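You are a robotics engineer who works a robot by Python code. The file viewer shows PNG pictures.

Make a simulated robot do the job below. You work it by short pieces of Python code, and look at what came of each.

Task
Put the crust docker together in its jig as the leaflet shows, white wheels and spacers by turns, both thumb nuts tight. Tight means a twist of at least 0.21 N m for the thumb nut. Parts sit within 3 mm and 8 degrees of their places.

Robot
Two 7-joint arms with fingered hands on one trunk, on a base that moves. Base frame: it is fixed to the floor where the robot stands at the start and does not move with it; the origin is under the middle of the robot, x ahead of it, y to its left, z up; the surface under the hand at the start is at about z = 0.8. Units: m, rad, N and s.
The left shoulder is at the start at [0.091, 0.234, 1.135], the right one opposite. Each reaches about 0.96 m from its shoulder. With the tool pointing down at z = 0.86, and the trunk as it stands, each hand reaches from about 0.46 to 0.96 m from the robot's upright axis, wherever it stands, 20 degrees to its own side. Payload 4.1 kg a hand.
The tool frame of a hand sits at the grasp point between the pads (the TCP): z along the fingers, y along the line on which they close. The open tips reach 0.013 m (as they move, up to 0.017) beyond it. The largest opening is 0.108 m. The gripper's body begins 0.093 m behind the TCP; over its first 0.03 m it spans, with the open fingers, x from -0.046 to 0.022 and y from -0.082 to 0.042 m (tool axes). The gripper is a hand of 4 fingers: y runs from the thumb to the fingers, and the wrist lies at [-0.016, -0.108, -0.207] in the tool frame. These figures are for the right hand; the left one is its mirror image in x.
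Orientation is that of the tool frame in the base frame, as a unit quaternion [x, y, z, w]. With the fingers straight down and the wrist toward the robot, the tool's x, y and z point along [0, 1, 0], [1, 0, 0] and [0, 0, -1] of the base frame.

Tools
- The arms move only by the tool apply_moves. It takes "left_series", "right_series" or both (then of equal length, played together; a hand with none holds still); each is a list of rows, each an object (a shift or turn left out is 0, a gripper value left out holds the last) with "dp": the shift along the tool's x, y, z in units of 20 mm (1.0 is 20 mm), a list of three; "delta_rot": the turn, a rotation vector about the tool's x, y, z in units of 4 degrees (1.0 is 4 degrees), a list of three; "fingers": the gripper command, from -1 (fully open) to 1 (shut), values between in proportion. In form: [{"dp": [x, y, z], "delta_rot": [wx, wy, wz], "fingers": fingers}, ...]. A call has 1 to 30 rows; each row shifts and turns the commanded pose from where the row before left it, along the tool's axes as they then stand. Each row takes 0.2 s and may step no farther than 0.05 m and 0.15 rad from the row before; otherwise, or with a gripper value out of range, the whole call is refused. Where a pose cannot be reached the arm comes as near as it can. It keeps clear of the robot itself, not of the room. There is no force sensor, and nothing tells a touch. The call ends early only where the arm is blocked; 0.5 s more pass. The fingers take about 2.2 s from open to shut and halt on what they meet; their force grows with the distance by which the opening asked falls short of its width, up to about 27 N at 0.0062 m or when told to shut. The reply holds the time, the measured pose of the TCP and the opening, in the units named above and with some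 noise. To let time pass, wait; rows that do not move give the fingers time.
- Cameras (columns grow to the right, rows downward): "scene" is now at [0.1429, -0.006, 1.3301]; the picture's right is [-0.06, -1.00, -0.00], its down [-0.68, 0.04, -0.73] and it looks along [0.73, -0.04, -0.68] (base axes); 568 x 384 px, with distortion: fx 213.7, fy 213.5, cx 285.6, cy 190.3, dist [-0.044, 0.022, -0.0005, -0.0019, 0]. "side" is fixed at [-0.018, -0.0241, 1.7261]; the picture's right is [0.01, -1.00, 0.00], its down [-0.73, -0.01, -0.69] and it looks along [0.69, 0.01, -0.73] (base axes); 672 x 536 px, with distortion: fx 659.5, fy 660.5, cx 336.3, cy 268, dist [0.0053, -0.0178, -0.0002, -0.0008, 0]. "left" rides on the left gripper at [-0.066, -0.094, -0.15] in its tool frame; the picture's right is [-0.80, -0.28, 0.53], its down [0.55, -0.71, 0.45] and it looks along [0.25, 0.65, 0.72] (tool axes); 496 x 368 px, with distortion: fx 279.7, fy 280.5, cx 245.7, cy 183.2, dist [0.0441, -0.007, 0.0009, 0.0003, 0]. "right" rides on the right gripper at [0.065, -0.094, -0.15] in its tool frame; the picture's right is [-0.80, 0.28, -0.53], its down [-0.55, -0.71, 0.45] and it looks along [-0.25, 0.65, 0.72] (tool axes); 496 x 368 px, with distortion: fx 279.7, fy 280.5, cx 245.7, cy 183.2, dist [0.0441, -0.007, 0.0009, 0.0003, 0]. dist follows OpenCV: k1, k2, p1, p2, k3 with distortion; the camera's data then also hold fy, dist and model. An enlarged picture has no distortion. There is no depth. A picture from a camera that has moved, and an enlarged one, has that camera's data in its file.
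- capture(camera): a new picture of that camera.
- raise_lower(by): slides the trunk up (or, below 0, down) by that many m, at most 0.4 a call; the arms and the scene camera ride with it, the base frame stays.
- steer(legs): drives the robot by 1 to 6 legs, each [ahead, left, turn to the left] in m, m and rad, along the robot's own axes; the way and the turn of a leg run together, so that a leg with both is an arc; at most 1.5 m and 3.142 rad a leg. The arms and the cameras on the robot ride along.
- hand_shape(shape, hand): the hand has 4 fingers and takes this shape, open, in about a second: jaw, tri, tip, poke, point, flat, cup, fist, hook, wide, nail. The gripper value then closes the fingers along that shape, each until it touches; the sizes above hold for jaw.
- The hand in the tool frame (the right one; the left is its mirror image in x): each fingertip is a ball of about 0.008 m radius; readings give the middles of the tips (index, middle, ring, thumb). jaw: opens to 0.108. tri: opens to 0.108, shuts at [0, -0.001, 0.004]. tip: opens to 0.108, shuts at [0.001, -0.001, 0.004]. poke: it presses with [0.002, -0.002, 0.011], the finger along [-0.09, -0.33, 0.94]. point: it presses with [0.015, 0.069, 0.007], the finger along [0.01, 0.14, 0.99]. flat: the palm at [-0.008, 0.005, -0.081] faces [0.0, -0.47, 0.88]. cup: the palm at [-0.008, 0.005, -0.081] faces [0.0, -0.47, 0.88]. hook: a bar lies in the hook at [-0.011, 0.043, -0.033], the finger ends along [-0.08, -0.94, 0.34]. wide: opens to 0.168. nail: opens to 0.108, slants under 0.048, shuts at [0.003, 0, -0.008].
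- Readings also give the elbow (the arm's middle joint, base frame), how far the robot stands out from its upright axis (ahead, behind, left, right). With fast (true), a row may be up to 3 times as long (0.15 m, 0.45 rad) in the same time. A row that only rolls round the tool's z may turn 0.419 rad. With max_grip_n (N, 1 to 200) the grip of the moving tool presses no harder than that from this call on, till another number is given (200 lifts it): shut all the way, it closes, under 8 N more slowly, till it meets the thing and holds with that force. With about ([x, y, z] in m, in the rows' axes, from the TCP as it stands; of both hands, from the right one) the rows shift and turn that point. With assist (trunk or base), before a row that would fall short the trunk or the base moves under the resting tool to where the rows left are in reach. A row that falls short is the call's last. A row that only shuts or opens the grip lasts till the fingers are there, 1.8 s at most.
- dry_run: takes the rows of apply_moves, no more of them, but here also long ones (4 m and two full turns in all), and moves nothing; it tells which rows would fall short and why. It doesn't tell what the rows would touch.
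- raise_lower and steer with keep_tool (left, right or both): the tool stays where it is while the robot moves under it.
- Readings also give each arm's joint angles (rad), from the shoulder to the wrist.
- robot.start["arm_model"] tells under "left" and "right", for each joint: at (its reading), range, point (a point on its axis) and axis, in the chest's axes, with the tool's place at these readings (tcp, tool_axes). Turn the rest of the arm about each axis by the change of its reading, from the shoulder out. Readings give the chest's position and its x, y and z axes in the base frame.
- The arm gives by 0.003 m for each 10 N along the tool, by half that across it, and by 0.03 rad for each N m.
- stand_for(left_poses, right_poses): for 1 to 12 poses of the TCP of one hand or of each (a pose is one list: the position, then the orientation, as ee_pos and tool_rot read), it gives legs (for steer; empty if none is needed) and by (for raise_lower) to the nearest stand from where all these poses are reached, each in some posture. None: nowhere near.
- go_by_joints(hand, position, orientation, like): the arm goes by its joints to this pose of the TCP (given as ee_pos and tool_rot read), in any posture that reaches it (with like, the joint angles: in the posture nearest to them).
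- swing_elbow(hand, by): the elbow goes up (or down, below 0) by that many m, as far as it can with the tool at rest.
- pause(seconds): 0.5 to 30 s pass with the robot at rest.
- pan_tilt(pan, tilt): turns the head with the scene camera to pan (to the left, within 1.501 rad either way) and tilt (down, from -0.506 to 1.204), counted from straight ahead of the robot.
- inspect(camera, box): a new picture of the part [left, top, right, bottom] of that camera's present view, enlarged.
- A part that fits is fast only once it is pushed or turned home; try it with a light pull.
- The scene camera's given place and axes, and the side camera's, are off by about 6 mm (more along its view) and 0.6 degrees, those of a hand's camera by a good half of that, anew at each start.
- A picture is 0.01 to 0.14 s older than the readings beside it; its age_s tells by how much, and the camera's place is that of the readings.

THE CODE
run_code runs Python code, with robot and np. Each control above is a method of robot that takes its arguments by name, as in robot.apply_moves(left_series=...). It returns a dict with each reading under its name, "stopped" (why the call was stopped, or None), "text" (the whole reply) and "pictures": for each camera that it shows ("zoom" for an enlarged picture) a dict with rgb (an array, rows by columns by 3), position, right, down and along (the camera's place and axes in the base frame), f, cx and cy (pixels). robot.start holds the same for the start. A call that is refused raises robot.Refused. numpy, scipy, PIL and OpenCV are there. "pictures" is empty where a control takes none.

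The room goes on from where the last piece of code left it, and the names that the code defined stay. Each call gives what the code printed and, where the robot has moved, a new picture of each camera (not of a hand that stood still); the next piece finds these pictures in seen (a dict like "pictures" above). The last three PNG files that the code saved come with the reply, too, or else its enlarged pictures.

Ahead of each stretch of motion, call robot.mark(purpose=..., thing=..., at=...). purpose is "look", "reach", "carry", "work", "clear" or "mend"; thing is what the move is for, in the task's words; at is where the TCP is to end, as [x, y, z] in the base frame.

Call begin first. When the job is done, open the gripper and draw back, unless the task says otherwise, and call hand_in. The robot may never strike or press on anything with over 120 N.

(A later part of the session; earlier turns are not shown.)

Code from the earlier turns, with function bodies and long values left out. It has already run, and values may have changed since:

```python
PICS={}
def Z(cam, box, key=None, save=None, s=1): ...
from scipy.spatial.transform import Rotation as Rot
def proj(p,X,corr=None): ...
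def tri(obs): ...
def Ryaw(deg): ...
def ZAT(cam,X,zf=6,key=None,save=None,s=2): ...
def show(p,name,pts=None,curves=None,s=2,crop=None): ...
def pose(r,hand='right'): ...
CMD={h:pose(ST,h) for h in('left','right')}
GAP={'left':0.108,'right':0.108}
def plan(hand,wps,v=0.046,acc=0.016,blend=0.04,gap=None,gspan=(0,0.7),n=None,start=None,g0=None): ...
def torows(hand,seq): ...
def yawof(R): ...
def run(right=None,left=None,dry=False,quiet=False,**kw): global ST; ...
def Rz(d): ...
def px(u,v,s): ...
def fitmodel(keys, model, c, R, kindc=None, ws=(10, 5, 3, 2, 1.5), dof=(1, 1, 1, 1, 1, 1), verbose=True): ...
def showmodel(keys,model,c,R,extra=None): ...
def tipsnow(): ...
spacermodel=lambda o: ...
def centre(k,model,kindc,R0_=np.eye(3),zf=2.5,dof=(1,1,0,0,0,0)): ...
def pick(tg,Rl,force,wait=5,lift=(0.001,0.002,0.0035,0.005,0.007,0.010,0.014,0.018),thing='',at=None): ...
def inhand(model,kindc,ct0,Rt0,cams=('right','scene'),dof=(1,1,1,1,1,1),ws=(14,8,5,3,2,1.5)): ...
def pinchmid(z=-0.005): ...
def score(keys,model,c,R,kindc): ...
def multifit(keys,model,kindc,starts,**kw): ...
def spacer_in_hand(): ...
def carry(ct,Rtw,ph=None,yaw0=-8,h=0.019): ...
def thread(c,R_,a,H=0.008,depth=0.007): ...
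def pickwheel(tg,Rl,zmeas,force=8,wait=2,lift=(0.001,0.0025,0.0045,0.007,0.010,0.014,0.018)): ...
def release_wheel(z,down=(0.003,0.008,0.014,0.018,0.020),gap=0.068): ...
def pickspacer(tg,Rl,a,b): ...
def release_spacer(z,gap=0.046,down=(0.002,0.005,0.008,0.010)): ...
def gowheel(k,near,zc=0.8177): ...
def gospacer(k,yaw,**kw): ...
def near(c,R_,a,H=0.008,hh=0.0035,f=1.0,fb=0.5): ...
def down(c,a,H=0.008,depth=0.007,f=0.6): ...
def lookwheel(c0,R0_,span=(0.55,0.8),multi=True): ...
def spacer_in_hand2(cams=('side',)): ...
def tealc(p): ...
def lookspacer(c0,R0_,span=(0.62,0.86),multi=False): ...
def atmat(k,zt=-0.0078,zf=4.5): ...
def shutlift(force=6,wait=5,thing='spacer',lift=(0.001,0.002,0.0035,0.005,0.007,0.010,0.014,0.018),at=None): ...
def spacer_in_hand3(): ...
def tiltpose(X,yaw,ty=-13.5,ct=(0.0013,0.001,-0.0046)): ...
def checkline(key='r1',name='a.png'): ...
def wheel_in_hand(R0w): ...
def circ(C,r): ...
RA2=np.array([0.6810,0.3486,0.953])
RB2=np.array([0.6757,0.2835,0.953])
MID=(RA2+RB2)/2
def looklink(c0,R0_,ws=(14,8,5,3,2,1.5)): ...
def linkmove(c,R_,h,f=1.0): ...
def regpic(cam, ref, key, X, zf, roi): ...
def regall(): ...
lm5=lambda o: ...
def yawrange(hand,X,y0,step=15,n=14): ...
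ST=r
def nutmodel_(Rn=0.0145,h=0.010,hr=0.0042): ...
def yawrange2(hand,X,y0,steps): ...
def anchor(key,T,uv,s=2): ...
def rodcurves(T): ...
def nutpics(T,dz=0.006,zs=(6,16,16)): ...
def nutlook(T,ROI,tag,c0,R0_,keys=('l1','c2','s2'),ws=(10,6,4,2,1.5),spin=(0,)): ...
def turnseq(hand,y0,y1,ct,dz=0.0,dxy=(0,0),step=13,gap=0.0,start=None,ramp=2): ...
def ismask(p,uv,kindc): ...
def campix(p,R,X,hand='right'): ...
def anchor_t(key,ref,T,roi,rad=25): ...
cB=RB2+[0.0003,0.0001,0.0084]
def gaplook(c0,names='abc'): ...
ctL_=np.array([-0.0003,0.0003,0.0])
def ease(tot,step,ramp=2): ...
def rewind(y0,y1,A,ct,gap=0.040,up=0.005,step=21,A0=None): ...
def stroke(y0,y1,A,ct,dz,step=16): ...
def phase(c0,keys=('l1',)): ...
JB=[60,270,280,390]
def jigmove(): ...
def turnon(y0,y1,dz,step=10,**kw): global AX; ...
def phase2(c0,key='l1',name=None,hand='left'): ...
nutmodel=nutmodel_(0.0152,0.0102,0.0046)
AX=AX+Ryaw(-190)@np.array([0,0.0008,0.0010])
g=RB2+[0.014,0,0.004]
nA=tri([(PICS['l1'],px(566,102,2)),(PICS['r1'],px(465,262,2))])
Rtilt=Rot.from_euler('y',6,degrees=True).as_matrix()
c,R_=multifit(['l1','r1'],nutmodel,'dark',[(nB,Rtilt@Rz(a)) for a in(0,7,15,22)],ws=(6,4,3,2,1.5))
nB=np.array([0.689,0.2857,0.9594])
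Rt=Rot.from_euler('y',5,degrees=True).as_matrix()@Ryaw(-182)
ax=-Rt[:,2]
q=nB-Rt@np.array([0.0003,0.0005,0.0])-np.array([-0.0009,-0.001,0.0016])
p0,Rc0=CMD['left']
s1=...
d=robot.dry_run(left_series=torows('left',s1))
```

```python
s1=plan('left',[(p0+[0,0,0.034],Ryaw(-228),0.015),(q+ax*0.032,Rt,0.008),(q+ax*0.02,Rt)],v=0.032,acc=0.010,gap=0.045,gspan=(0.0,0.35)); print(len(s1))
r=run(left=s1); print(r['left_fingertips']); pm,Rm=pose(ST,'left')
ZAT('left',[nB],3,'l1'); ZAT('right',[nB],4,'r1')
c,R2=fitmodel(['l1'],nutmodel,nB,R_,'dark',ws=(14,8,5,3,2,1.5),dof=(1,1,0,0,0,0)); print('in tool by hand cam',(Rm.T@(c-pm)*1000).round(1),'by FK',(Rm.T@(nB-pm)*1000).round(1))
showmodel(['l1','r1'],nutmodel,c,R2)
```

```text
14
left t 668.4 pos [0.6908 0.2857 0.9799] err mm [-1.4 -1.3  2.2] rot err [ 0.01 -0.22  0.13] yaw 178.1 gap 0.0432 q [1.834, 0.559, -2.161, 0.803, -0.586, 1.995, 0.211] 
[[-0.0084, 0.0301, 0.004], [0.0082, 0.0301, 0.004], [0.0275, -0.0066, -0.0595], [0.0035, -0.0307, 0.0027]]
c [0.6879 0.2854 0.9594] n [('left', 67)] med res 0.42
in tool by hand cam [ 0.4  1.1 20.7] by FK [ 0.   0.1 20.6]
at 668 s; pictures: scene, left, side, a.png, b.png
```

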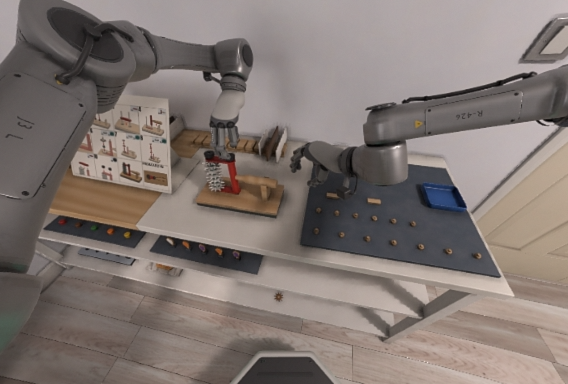

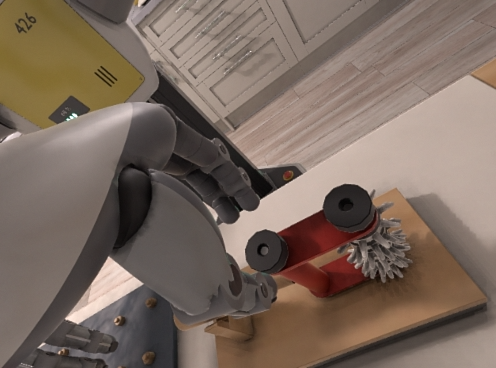

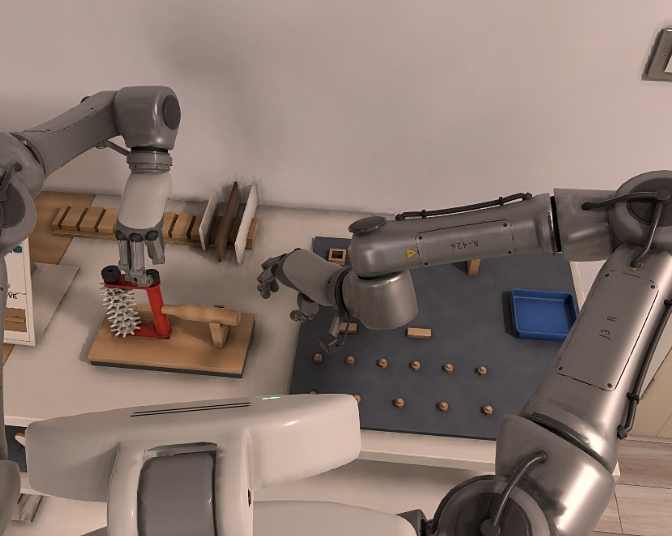

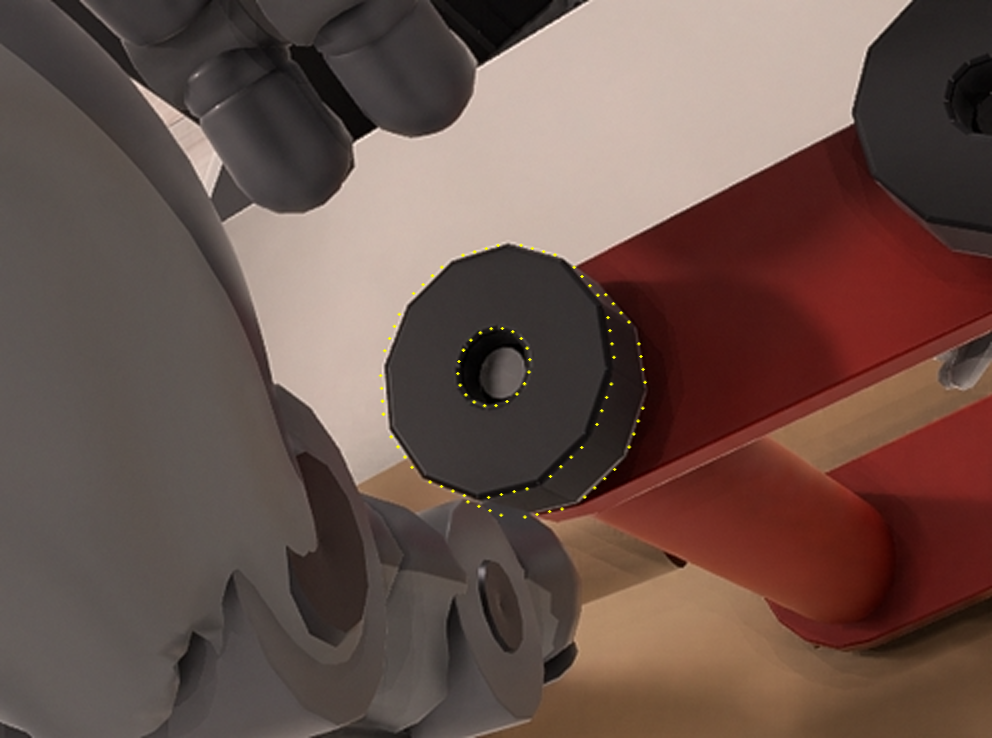

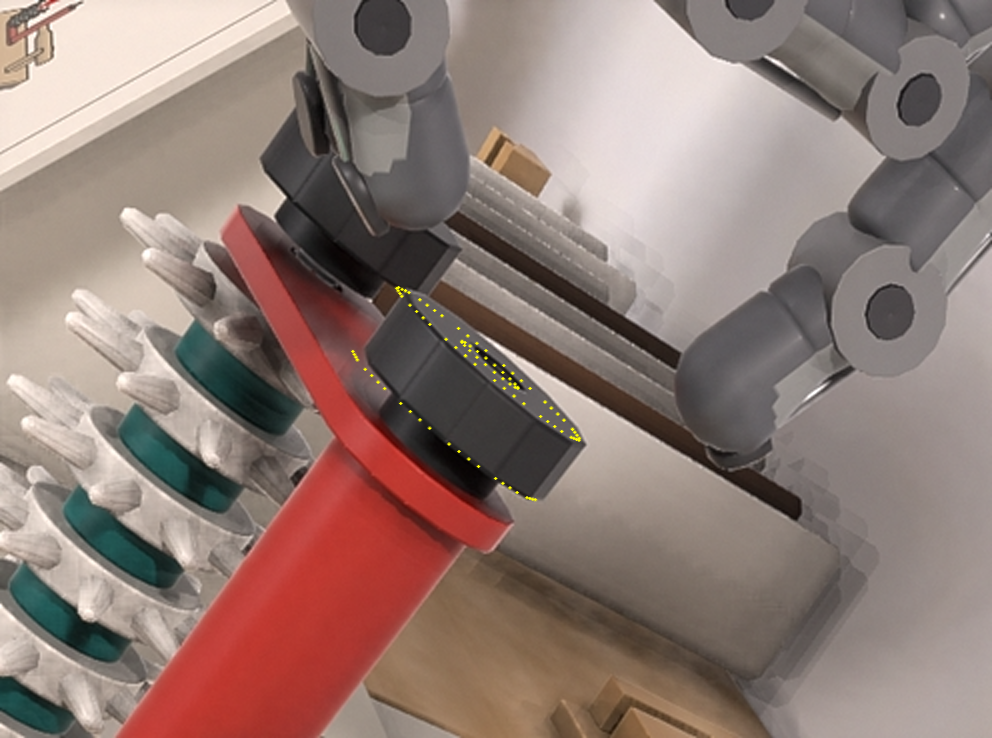

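```python
p0,Rc0=CMD['left']; q=p0+Rc0@np.array([0,0.0004,0.021])
s1=plan('left',[(q,Rc0)],v=0.007,acc=0.004,gap=0.038)
shift=np.array([0.6757,0.2835,0.9562])-np.array([0.6884,0.2855,0.9594])
Ru=Ryaw(-182); s2=[(q,Rc0,0.0)]
for f in(0.08,0.22,0.4,0.58,0.76,0.92,1.0):
    s2.append((q+shift*[f,f,f**1.3],Rot.from_euler('y',5*(1-f),degrees=True).as_matrix()@Ru,0.0))
s2.append((q+shift+[0,0,-0.0012],Ru,0.0))
d=robot.dry_run(left_series=torows('left',s1+s2)); print(d['text'][:200])
if 'every row' in d['text']:
    r=run(left=s1+s2,max_grip_n=10); print(r['left_fingertips'])
    Xm=MID*[1,1,0]+[0.0,-0.02,0.885]
    ZAT('right',[Xm],2.0,'t1','a.png'); ZAT('side',[Xm],4,'t2','b.png'); ZAT('left',[cB],3,'l1','c.png'); phase2(cB-[0,0,0.005])
```

```text
every row is in reach
left fingertips at the last pose, as now bent (base frame): [[0.647, 0.295, 0.95], [0.646, 0.277, 0.95], [0.683, 0.258, 1.014], [0.707, 0.281, 0.951]]
left t 672.7 pos [0.6781 0.2856 0.9553] err mm [0.9 0.6 2.9] rot err [ 0.16 -0.16  0.06] yaw 178.1 gap 0.0241 q [1.861, 0.635, -2.155, 1.018, -0.614, 1.798, 0.283] 
[[-0.0089, 0.019, 0.0038], [0.0103, 0.0177, 0.0031], [0.027, -0.0039, -0.0708], [0.0002, -0.02, 0.0033]]
phase 2.1 (peak 2, contrast 0.022) in hand 4.0 in tool [ 1.8  4.4 -1.1]
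at 673 s; pictures: scene, left, side, a.png, b.png, c.png
```

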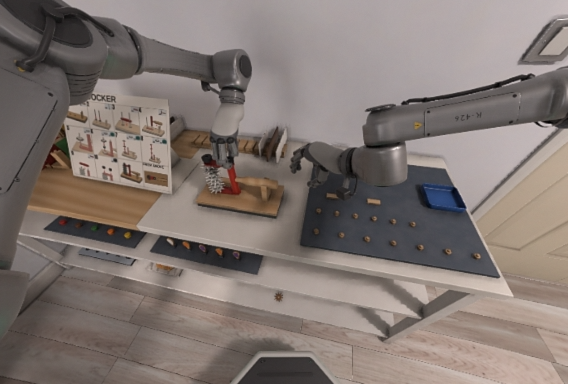

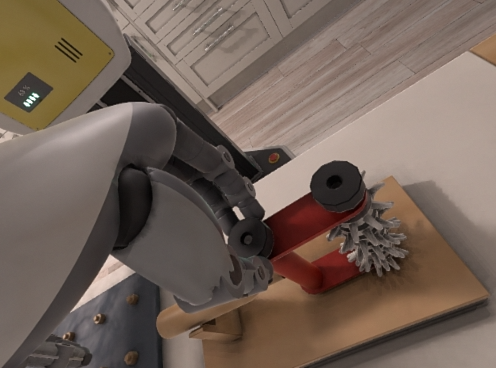

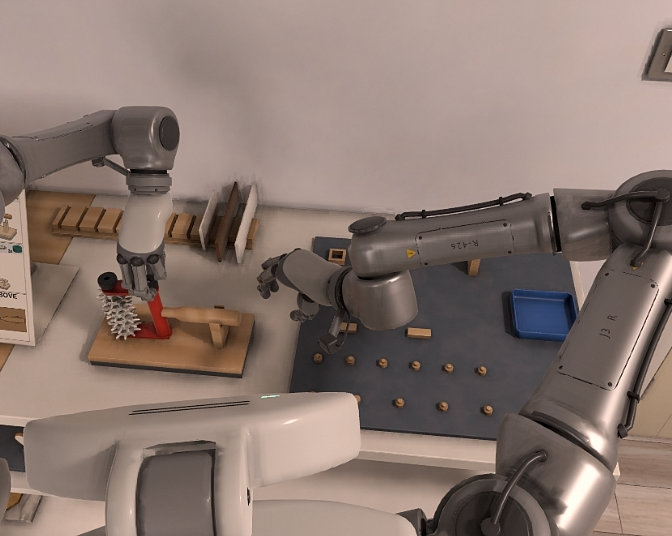

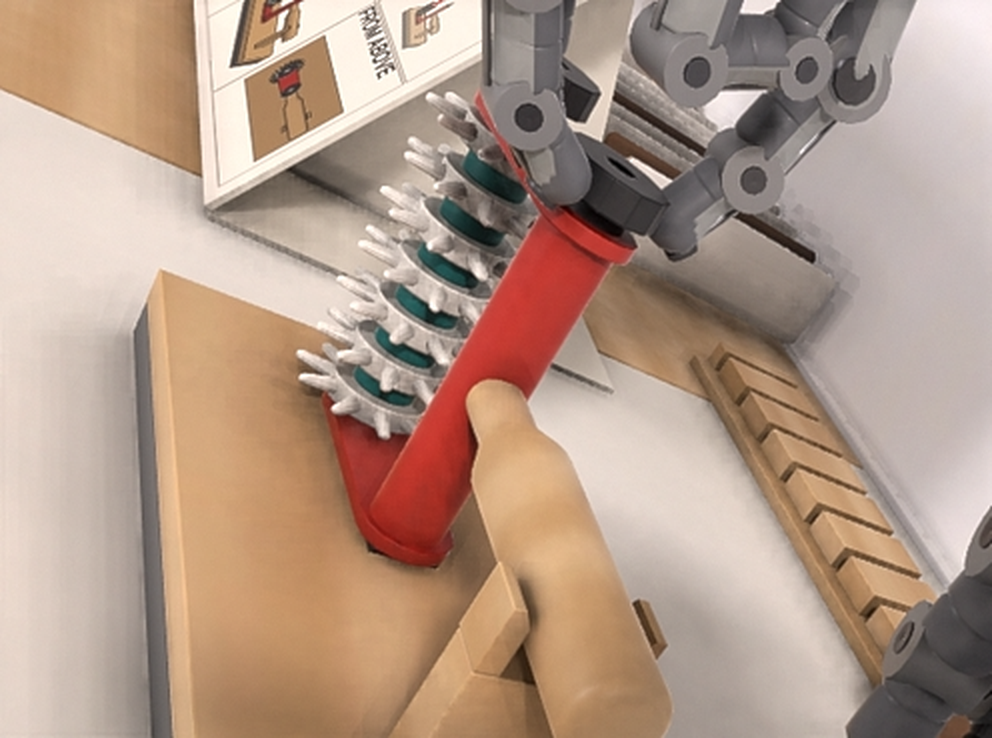

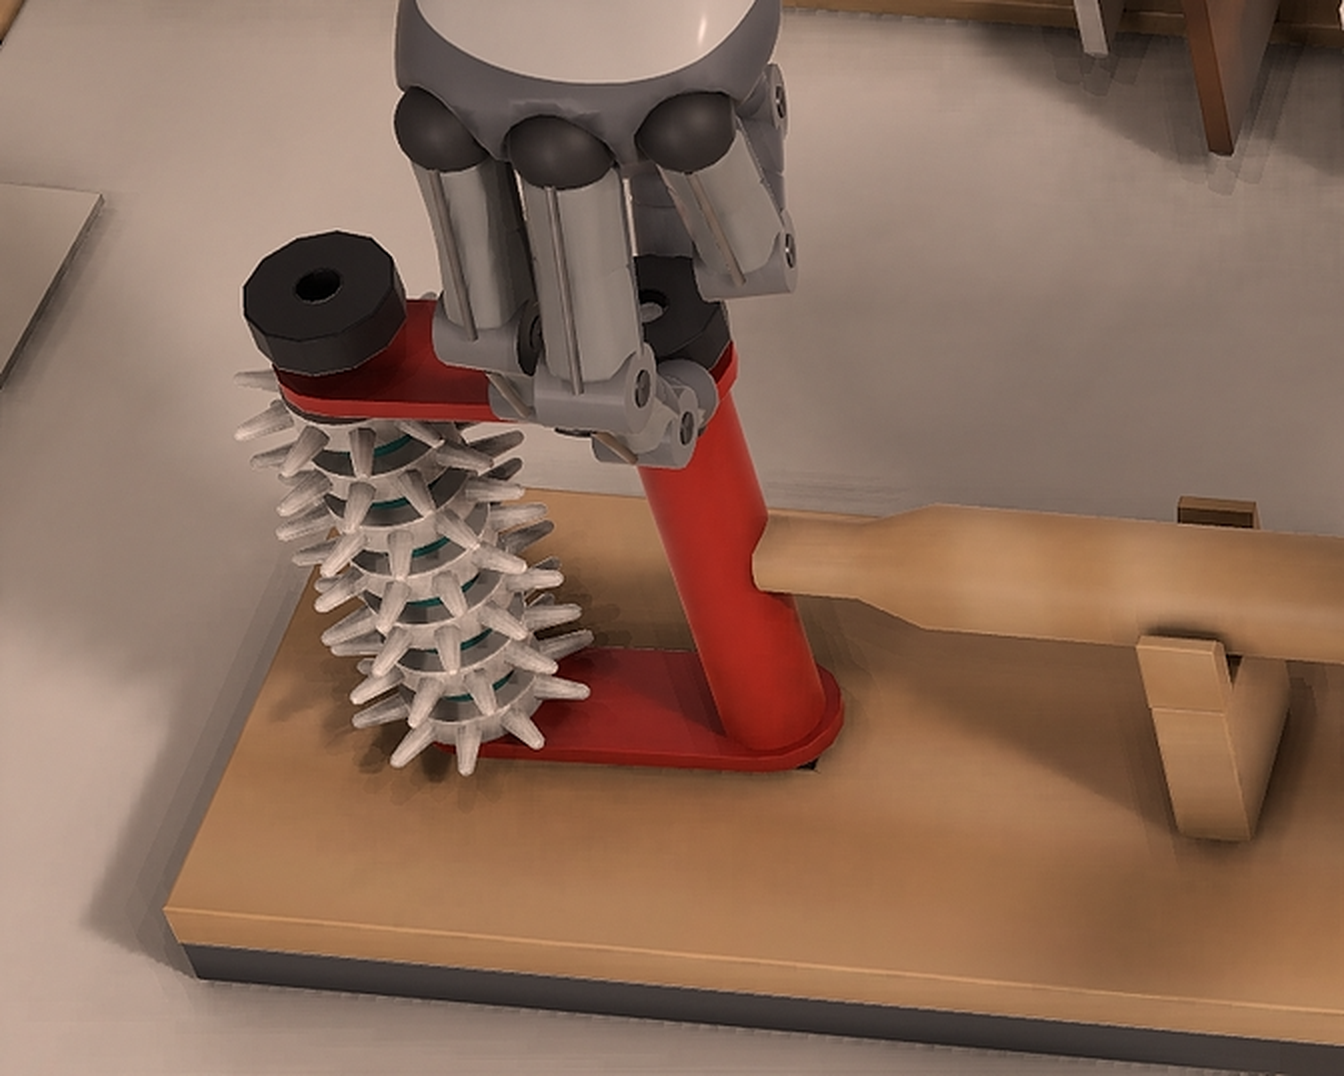

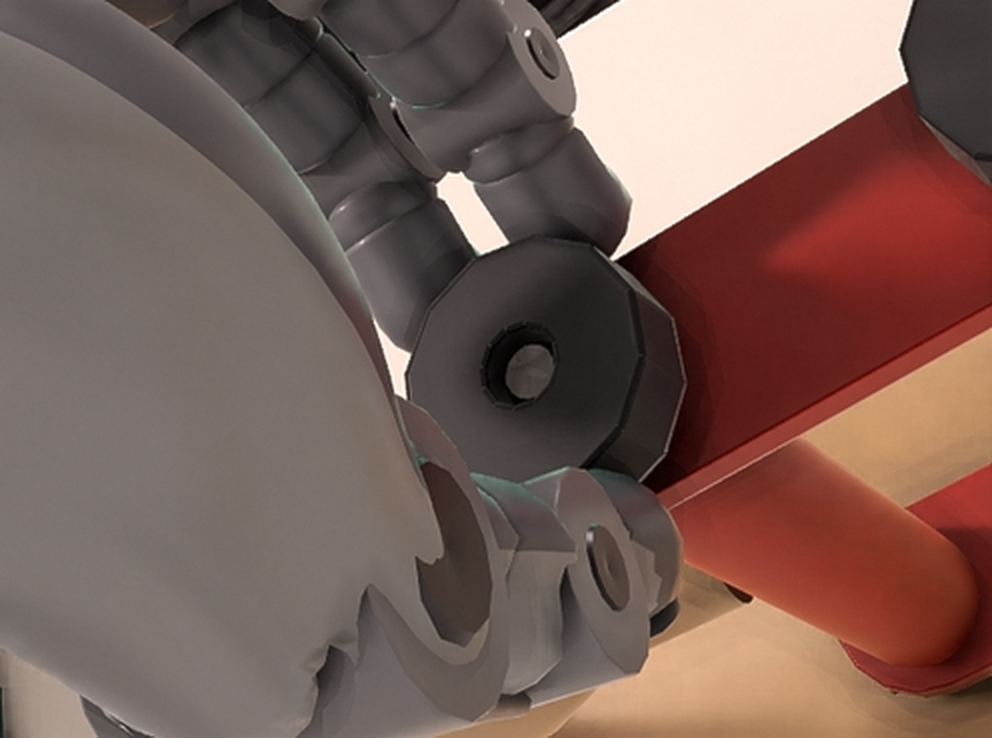

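```python
import inspect as _i
print(CMD,GAP,AX,ctL_)
print(pose(ST,'left'))
```

```text
{'left': (array([0.6772, 0.285 , 0.9524]), array([[-0.0349, -0.9994,  0.    ],
       [-0.9994,  0.0349,  0.    ],
       [ 0.    ,  0.    , -1.    ]])), 'right': (array([0.66, 0.07, 0.93]), array([[-0.766 ,  0.5826,  0.2717],
       [ 0.6428,  0.6943,  0.3237],
       [ 0.    ,  0.4226, -0.9063]]))} {'left': 0.0, 'right': 0.04} [0.675  0.2834 0.9548] [-0.0003  0.0003  0.    ]
(array([0.6781, 0.2856, 0.9553]), array([[-0.0339, -0.9994,  0.0029],
       [-0.9994,  0.0339,  0.0028],
       [-0.0029, -0.0028, -1.    ]]))
at 673 s; pictures: none, as the robot has not moved
```

```python
gaplook(cB)
print(PICS['r1']['rgb'].shape)
```

```text
(369, 496, 3)
at 673 s; pictures: a.png, b.png, c.png
```

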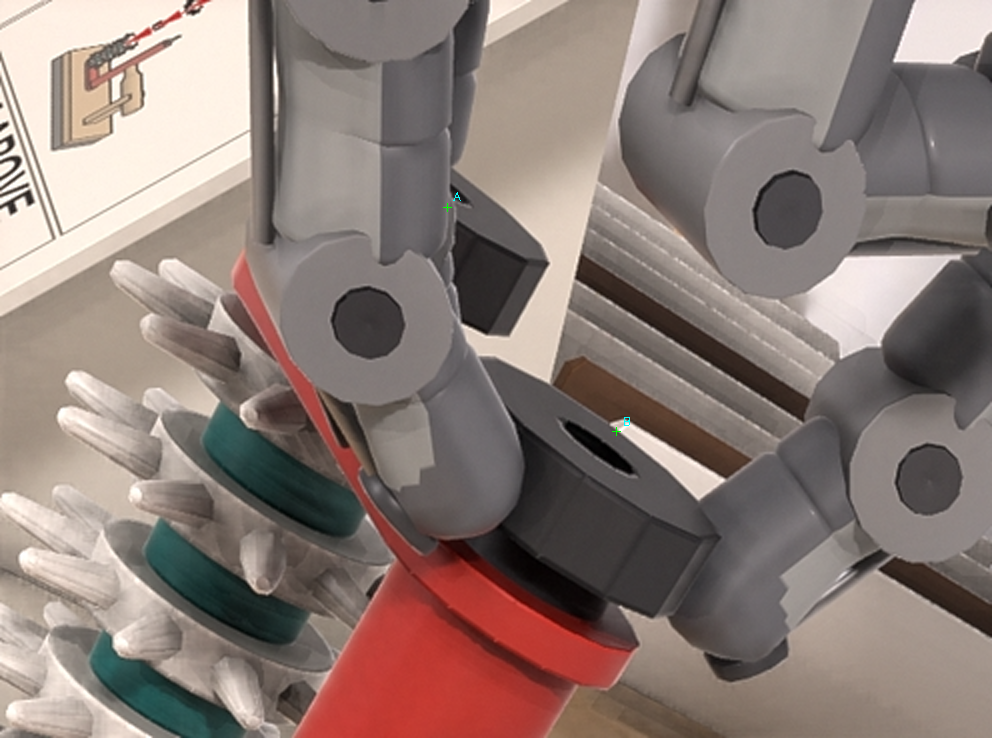

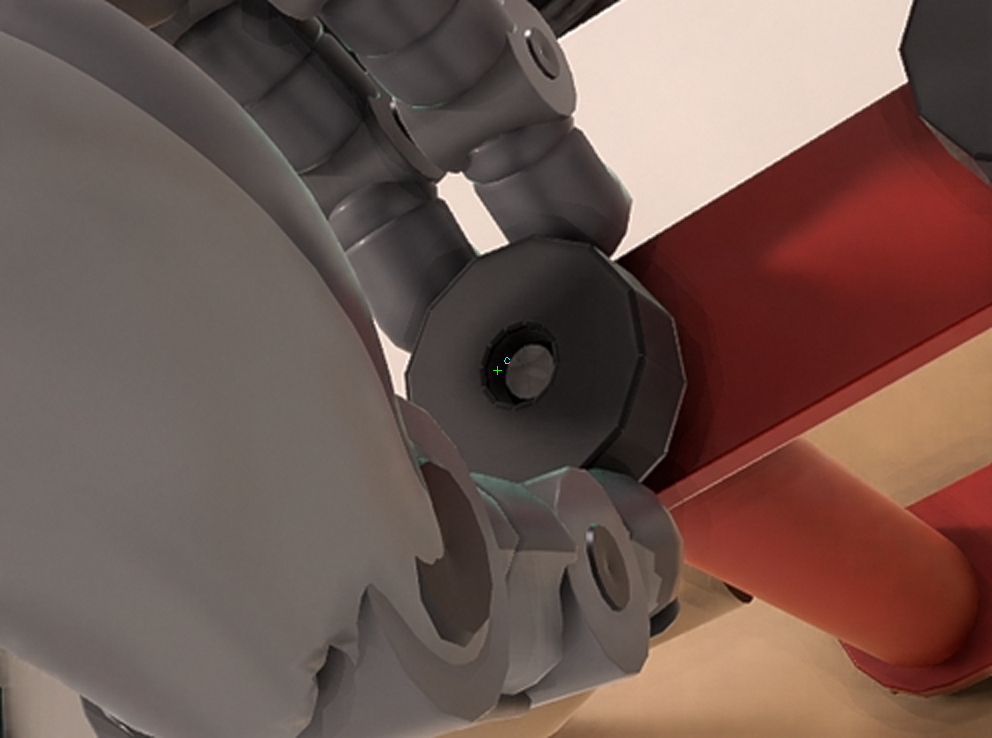

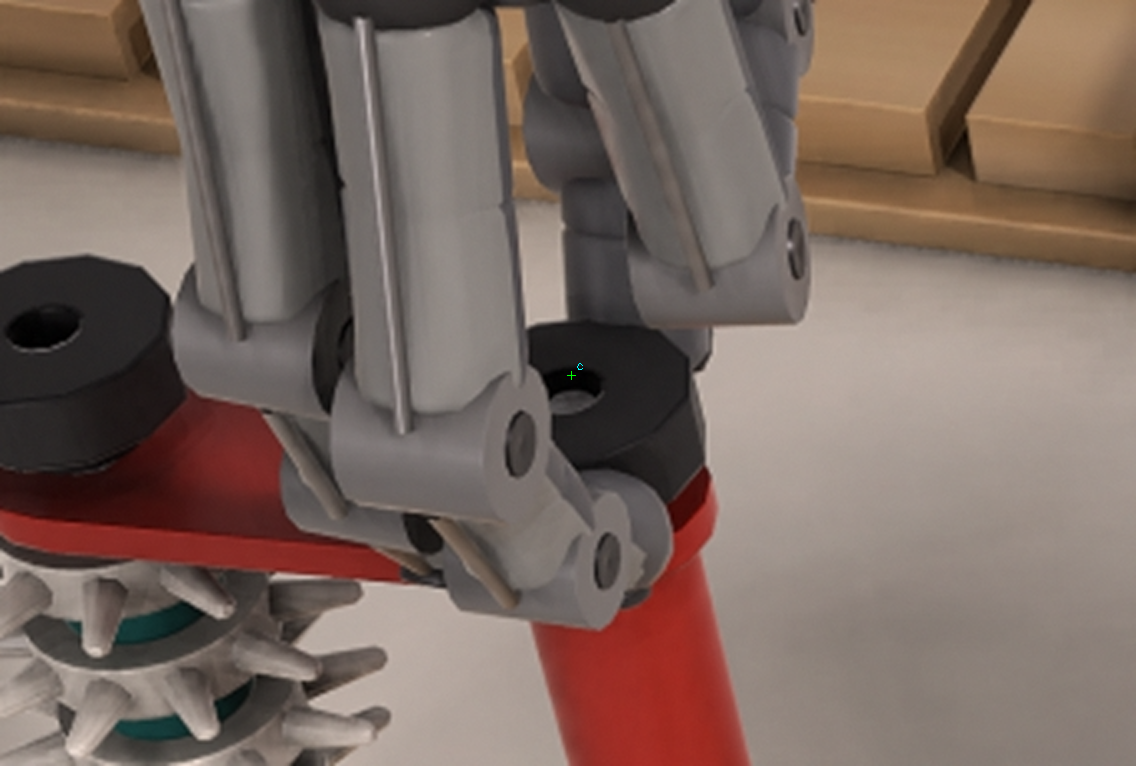

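```python
c0=np.array([0.6778,0.2850,0.9565])
for k in range(2):
    ZAT('left',[c0],3,'l1'); phase2(c0,name='a.png')
pm,Rm=pose(ST,'left'); print(yawof(Rm), yawof(CMD['left'][1]), ST['left_fingertips'])
ZAT('scene',[np.array([0.678,0.316,0.87])],4,'c3'); show(PICS['c3'],'b.png',{'B':RB2,'A':RA2})
ZAT('side',[np.array([0.678,0.316,0.87])],5,'s3'); show(PICS['s3'],'c.png',{'B':RB2,'A':RA2})
```

```text
phase 5.6 (peak 2, contrast 0.021) in hand 7.5 in tool [ 1.9  4.4 -1.2]
phase 5.9 (peak 1, contrast 0.027) in hand 7.8 in tool [ 1.7  4.4 -1.2]
178.05498073103672 178.00000000000003 [[-0.0089, 0.019, 0.0038], [0.0103, 0.0177, 0.0031], [0.027, -0.0039, -0.0708], [0.0002, -0.02, 0.0033]]
at 673 s; pictures: a.png, b.png, c.png
```

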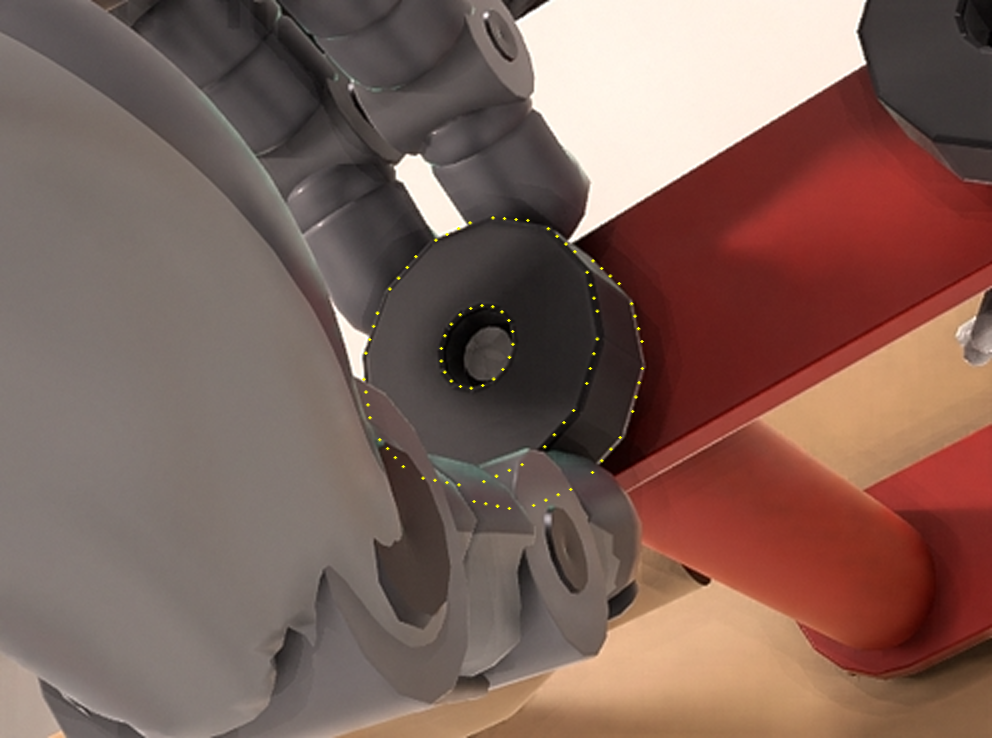

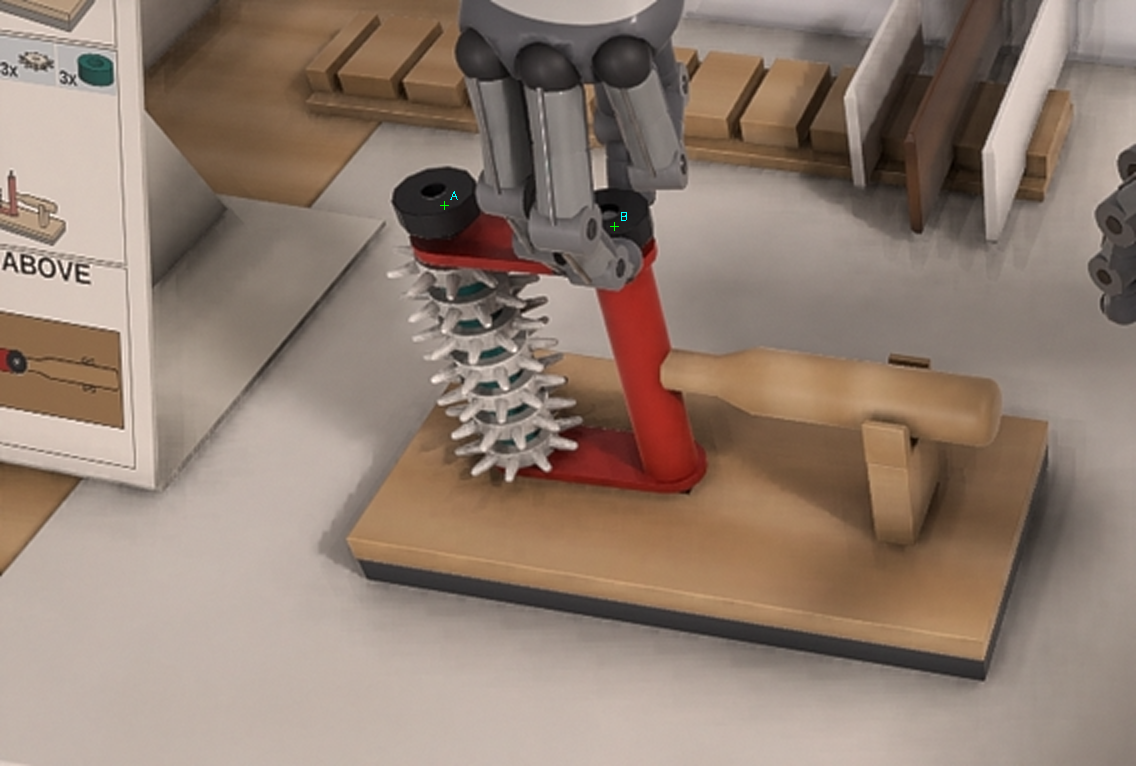

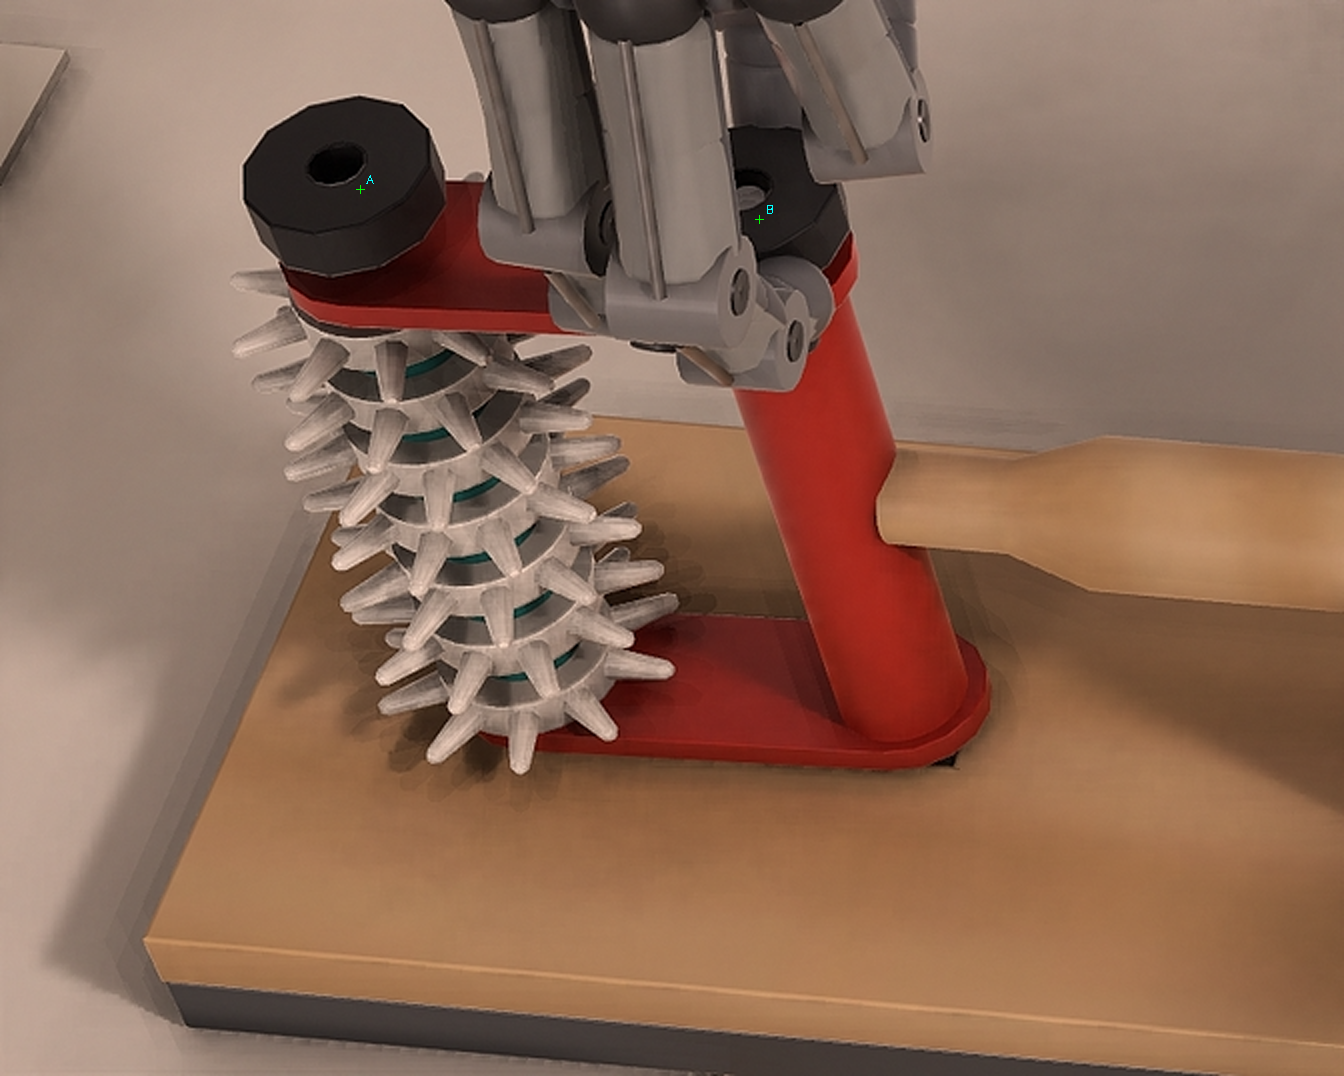

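```python
ZAT('right',[MID+[0,0,0.0]],5,'r1'); ZAT('left',[np.array([0.678,0.31,0.957])],2,'l1'); ZAT('scene',[MID],8,'c2'); ZAT('side',[MID],8,'s2')
show(PICS['l1'],'a.png'); show(PICS['c2'],'b.png'); show(PICS['s2'],'c.png')
```

```text
at 673 s; pictures: a.png, b.png, c.png
```

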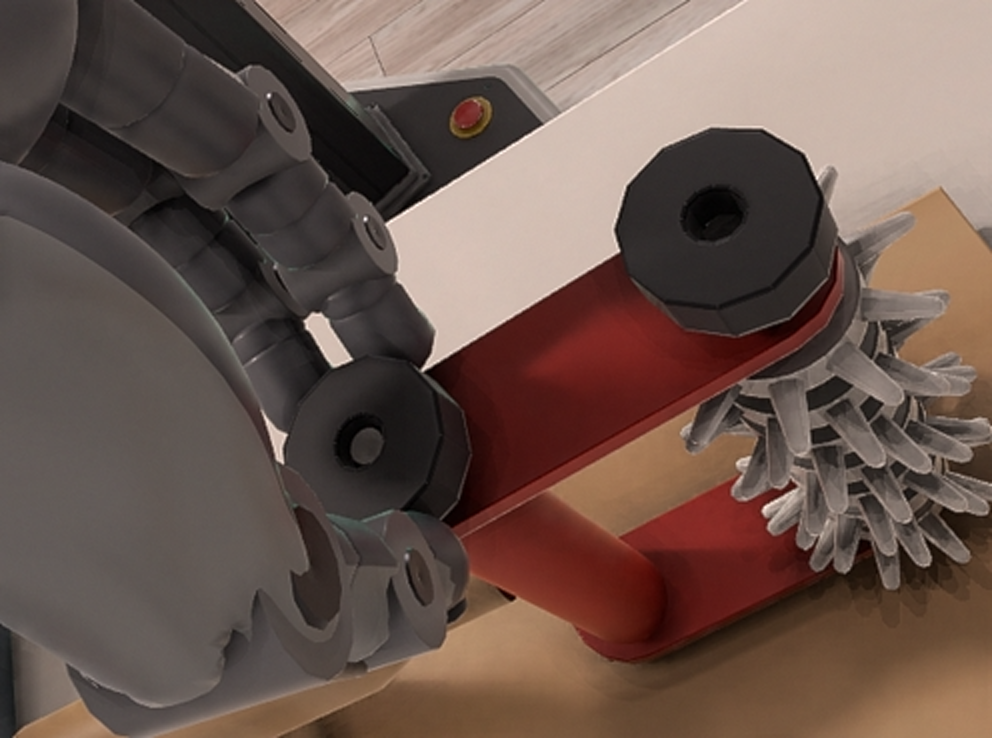

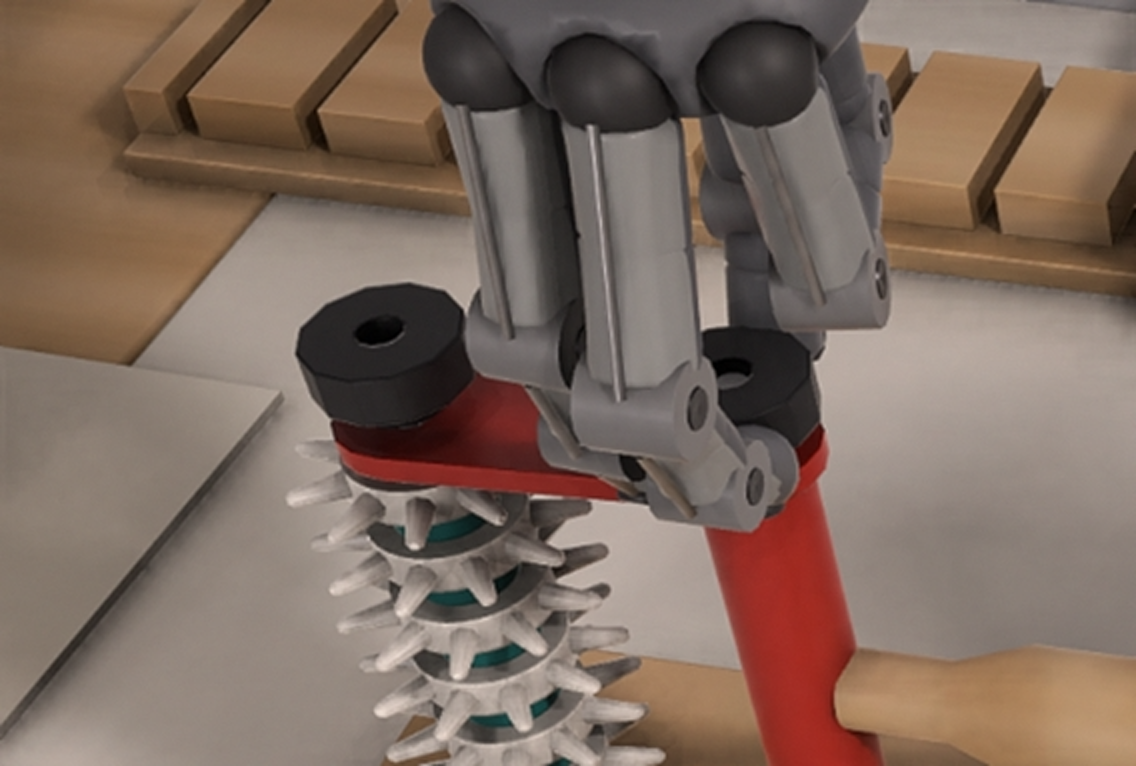

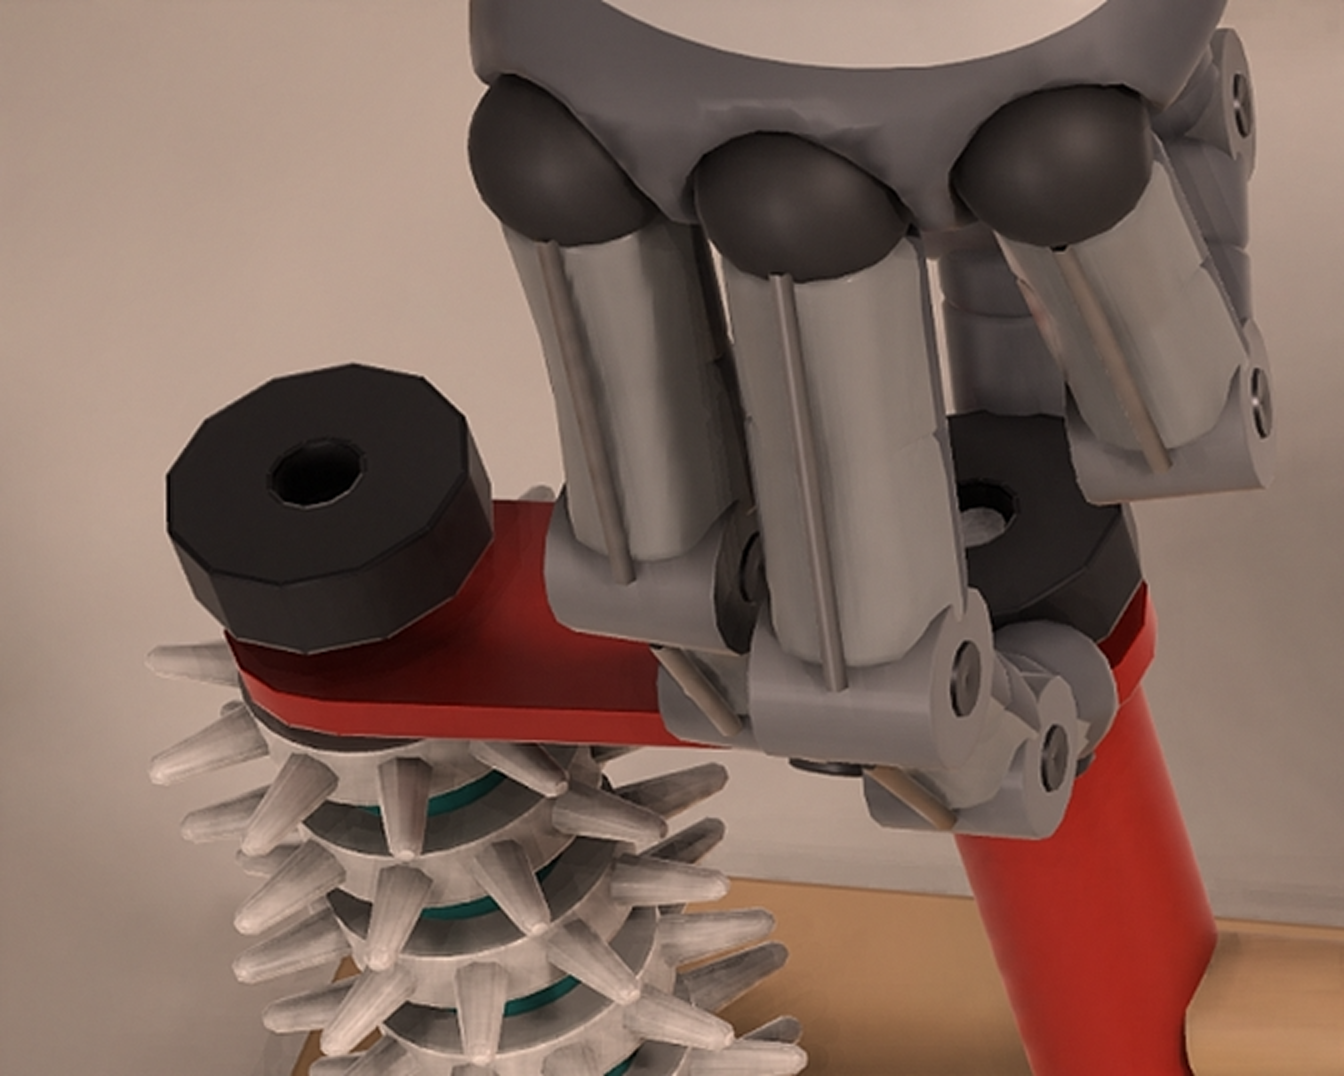

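```python
oA=[(PICS['l1'],px(715,213,2)),(PICS['c2'],px(379,330,2)),(PICS['s2'],px(317,472,2))]
oB=[(PICS['l1'],px(359,439,2)),(PICS['c2'],px(728,374,2)),(PICS['s2'],px(972,512,2)),(PICS['r1'],px(598,447,2))]
for o in (oA,oB):
    X=tri(o); print(X,[ (proj(p,X)-uv).round(1) for p,uv in o])
X=tri(oB); pm,Rm=pose(ST,'left'); print(Rm.T@(X-pm)*1000)
print(tri(oB[1:]), tri([oB[0],oB[3]]))
show(PICS['r1'],'a.png',{'B':tri(oB),'A':tri(oA)})
```

```text
[0.6786 0.3496 0.9616] [array([-0.4,  0.7]), array([-0.7, -0.4]), array([-0. ,  0.7])]
[0.6758 0.2848 0.9592] [array([-0.3,  2.3]), array([-0.6, -0.1]), array([-0.7,  3.2]), array([ 0.9, -2.2])]
[ 0.8215  2.2666 -3.944 ]
[0.6763 0.2849 0.9589] [0.6754 0.2849 0.9589]
at 673 s; pictures: a.png
```

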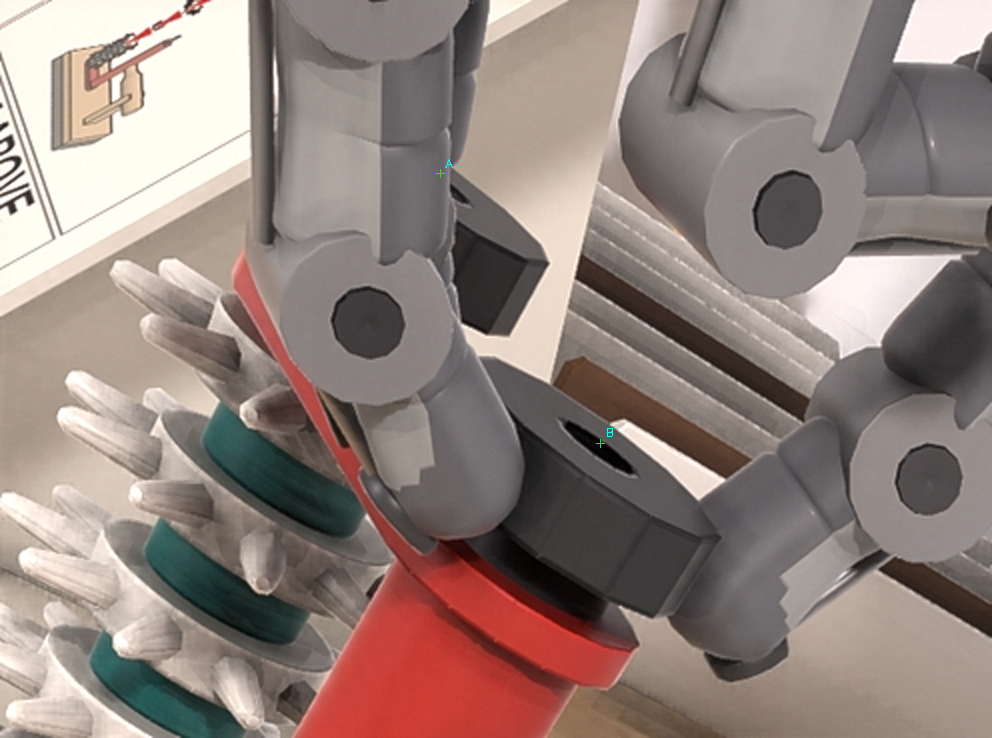

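```python
print(list(PICS.keys())[-60:]); print(JB)
p=Z('side',JB,'jig1'); q=PICS['jig0']
show(q,'a.png'); show(p,'b.png')
```

```text
['c_W2', 'c_W3', 'c_W4', 'c_W5', 'c_W6', 'c_W7', 's_W7', 'r2', 'sceneS1', 'sceneS2', 'sceneW7', 'sceneW3', 'sceneW4', 'sideS3', 'sideS4', 'sideS5', 'sideS6', 'sideW5', 'sideW6', 'hright', 'hside', 'hscene', 'hr', 'sceneW2', 'scenen2', 'scenen1', 'sceneL2', 'sideW7', 'sideW2', 'siden2', 'siden1', 'sideL2', 'sA', 'hA', 'sB', 'hB', 'hsc', 'scene_full', 'side_full', 'tmp', 'c0', 'l1B', 'c2B', 's2B', 'l1A', 'c2A', 's2A', 't1', 't2', 't3', 'r1B0', 'r1B2', 'r1B3', 'jig0', 'jig1', 'r1B4', 'l1B4', 'r1B5', 'r1B6', 'r1B7']
[60, 270, 280, 390]
at 673 s; pictures: a.png, b.png
```

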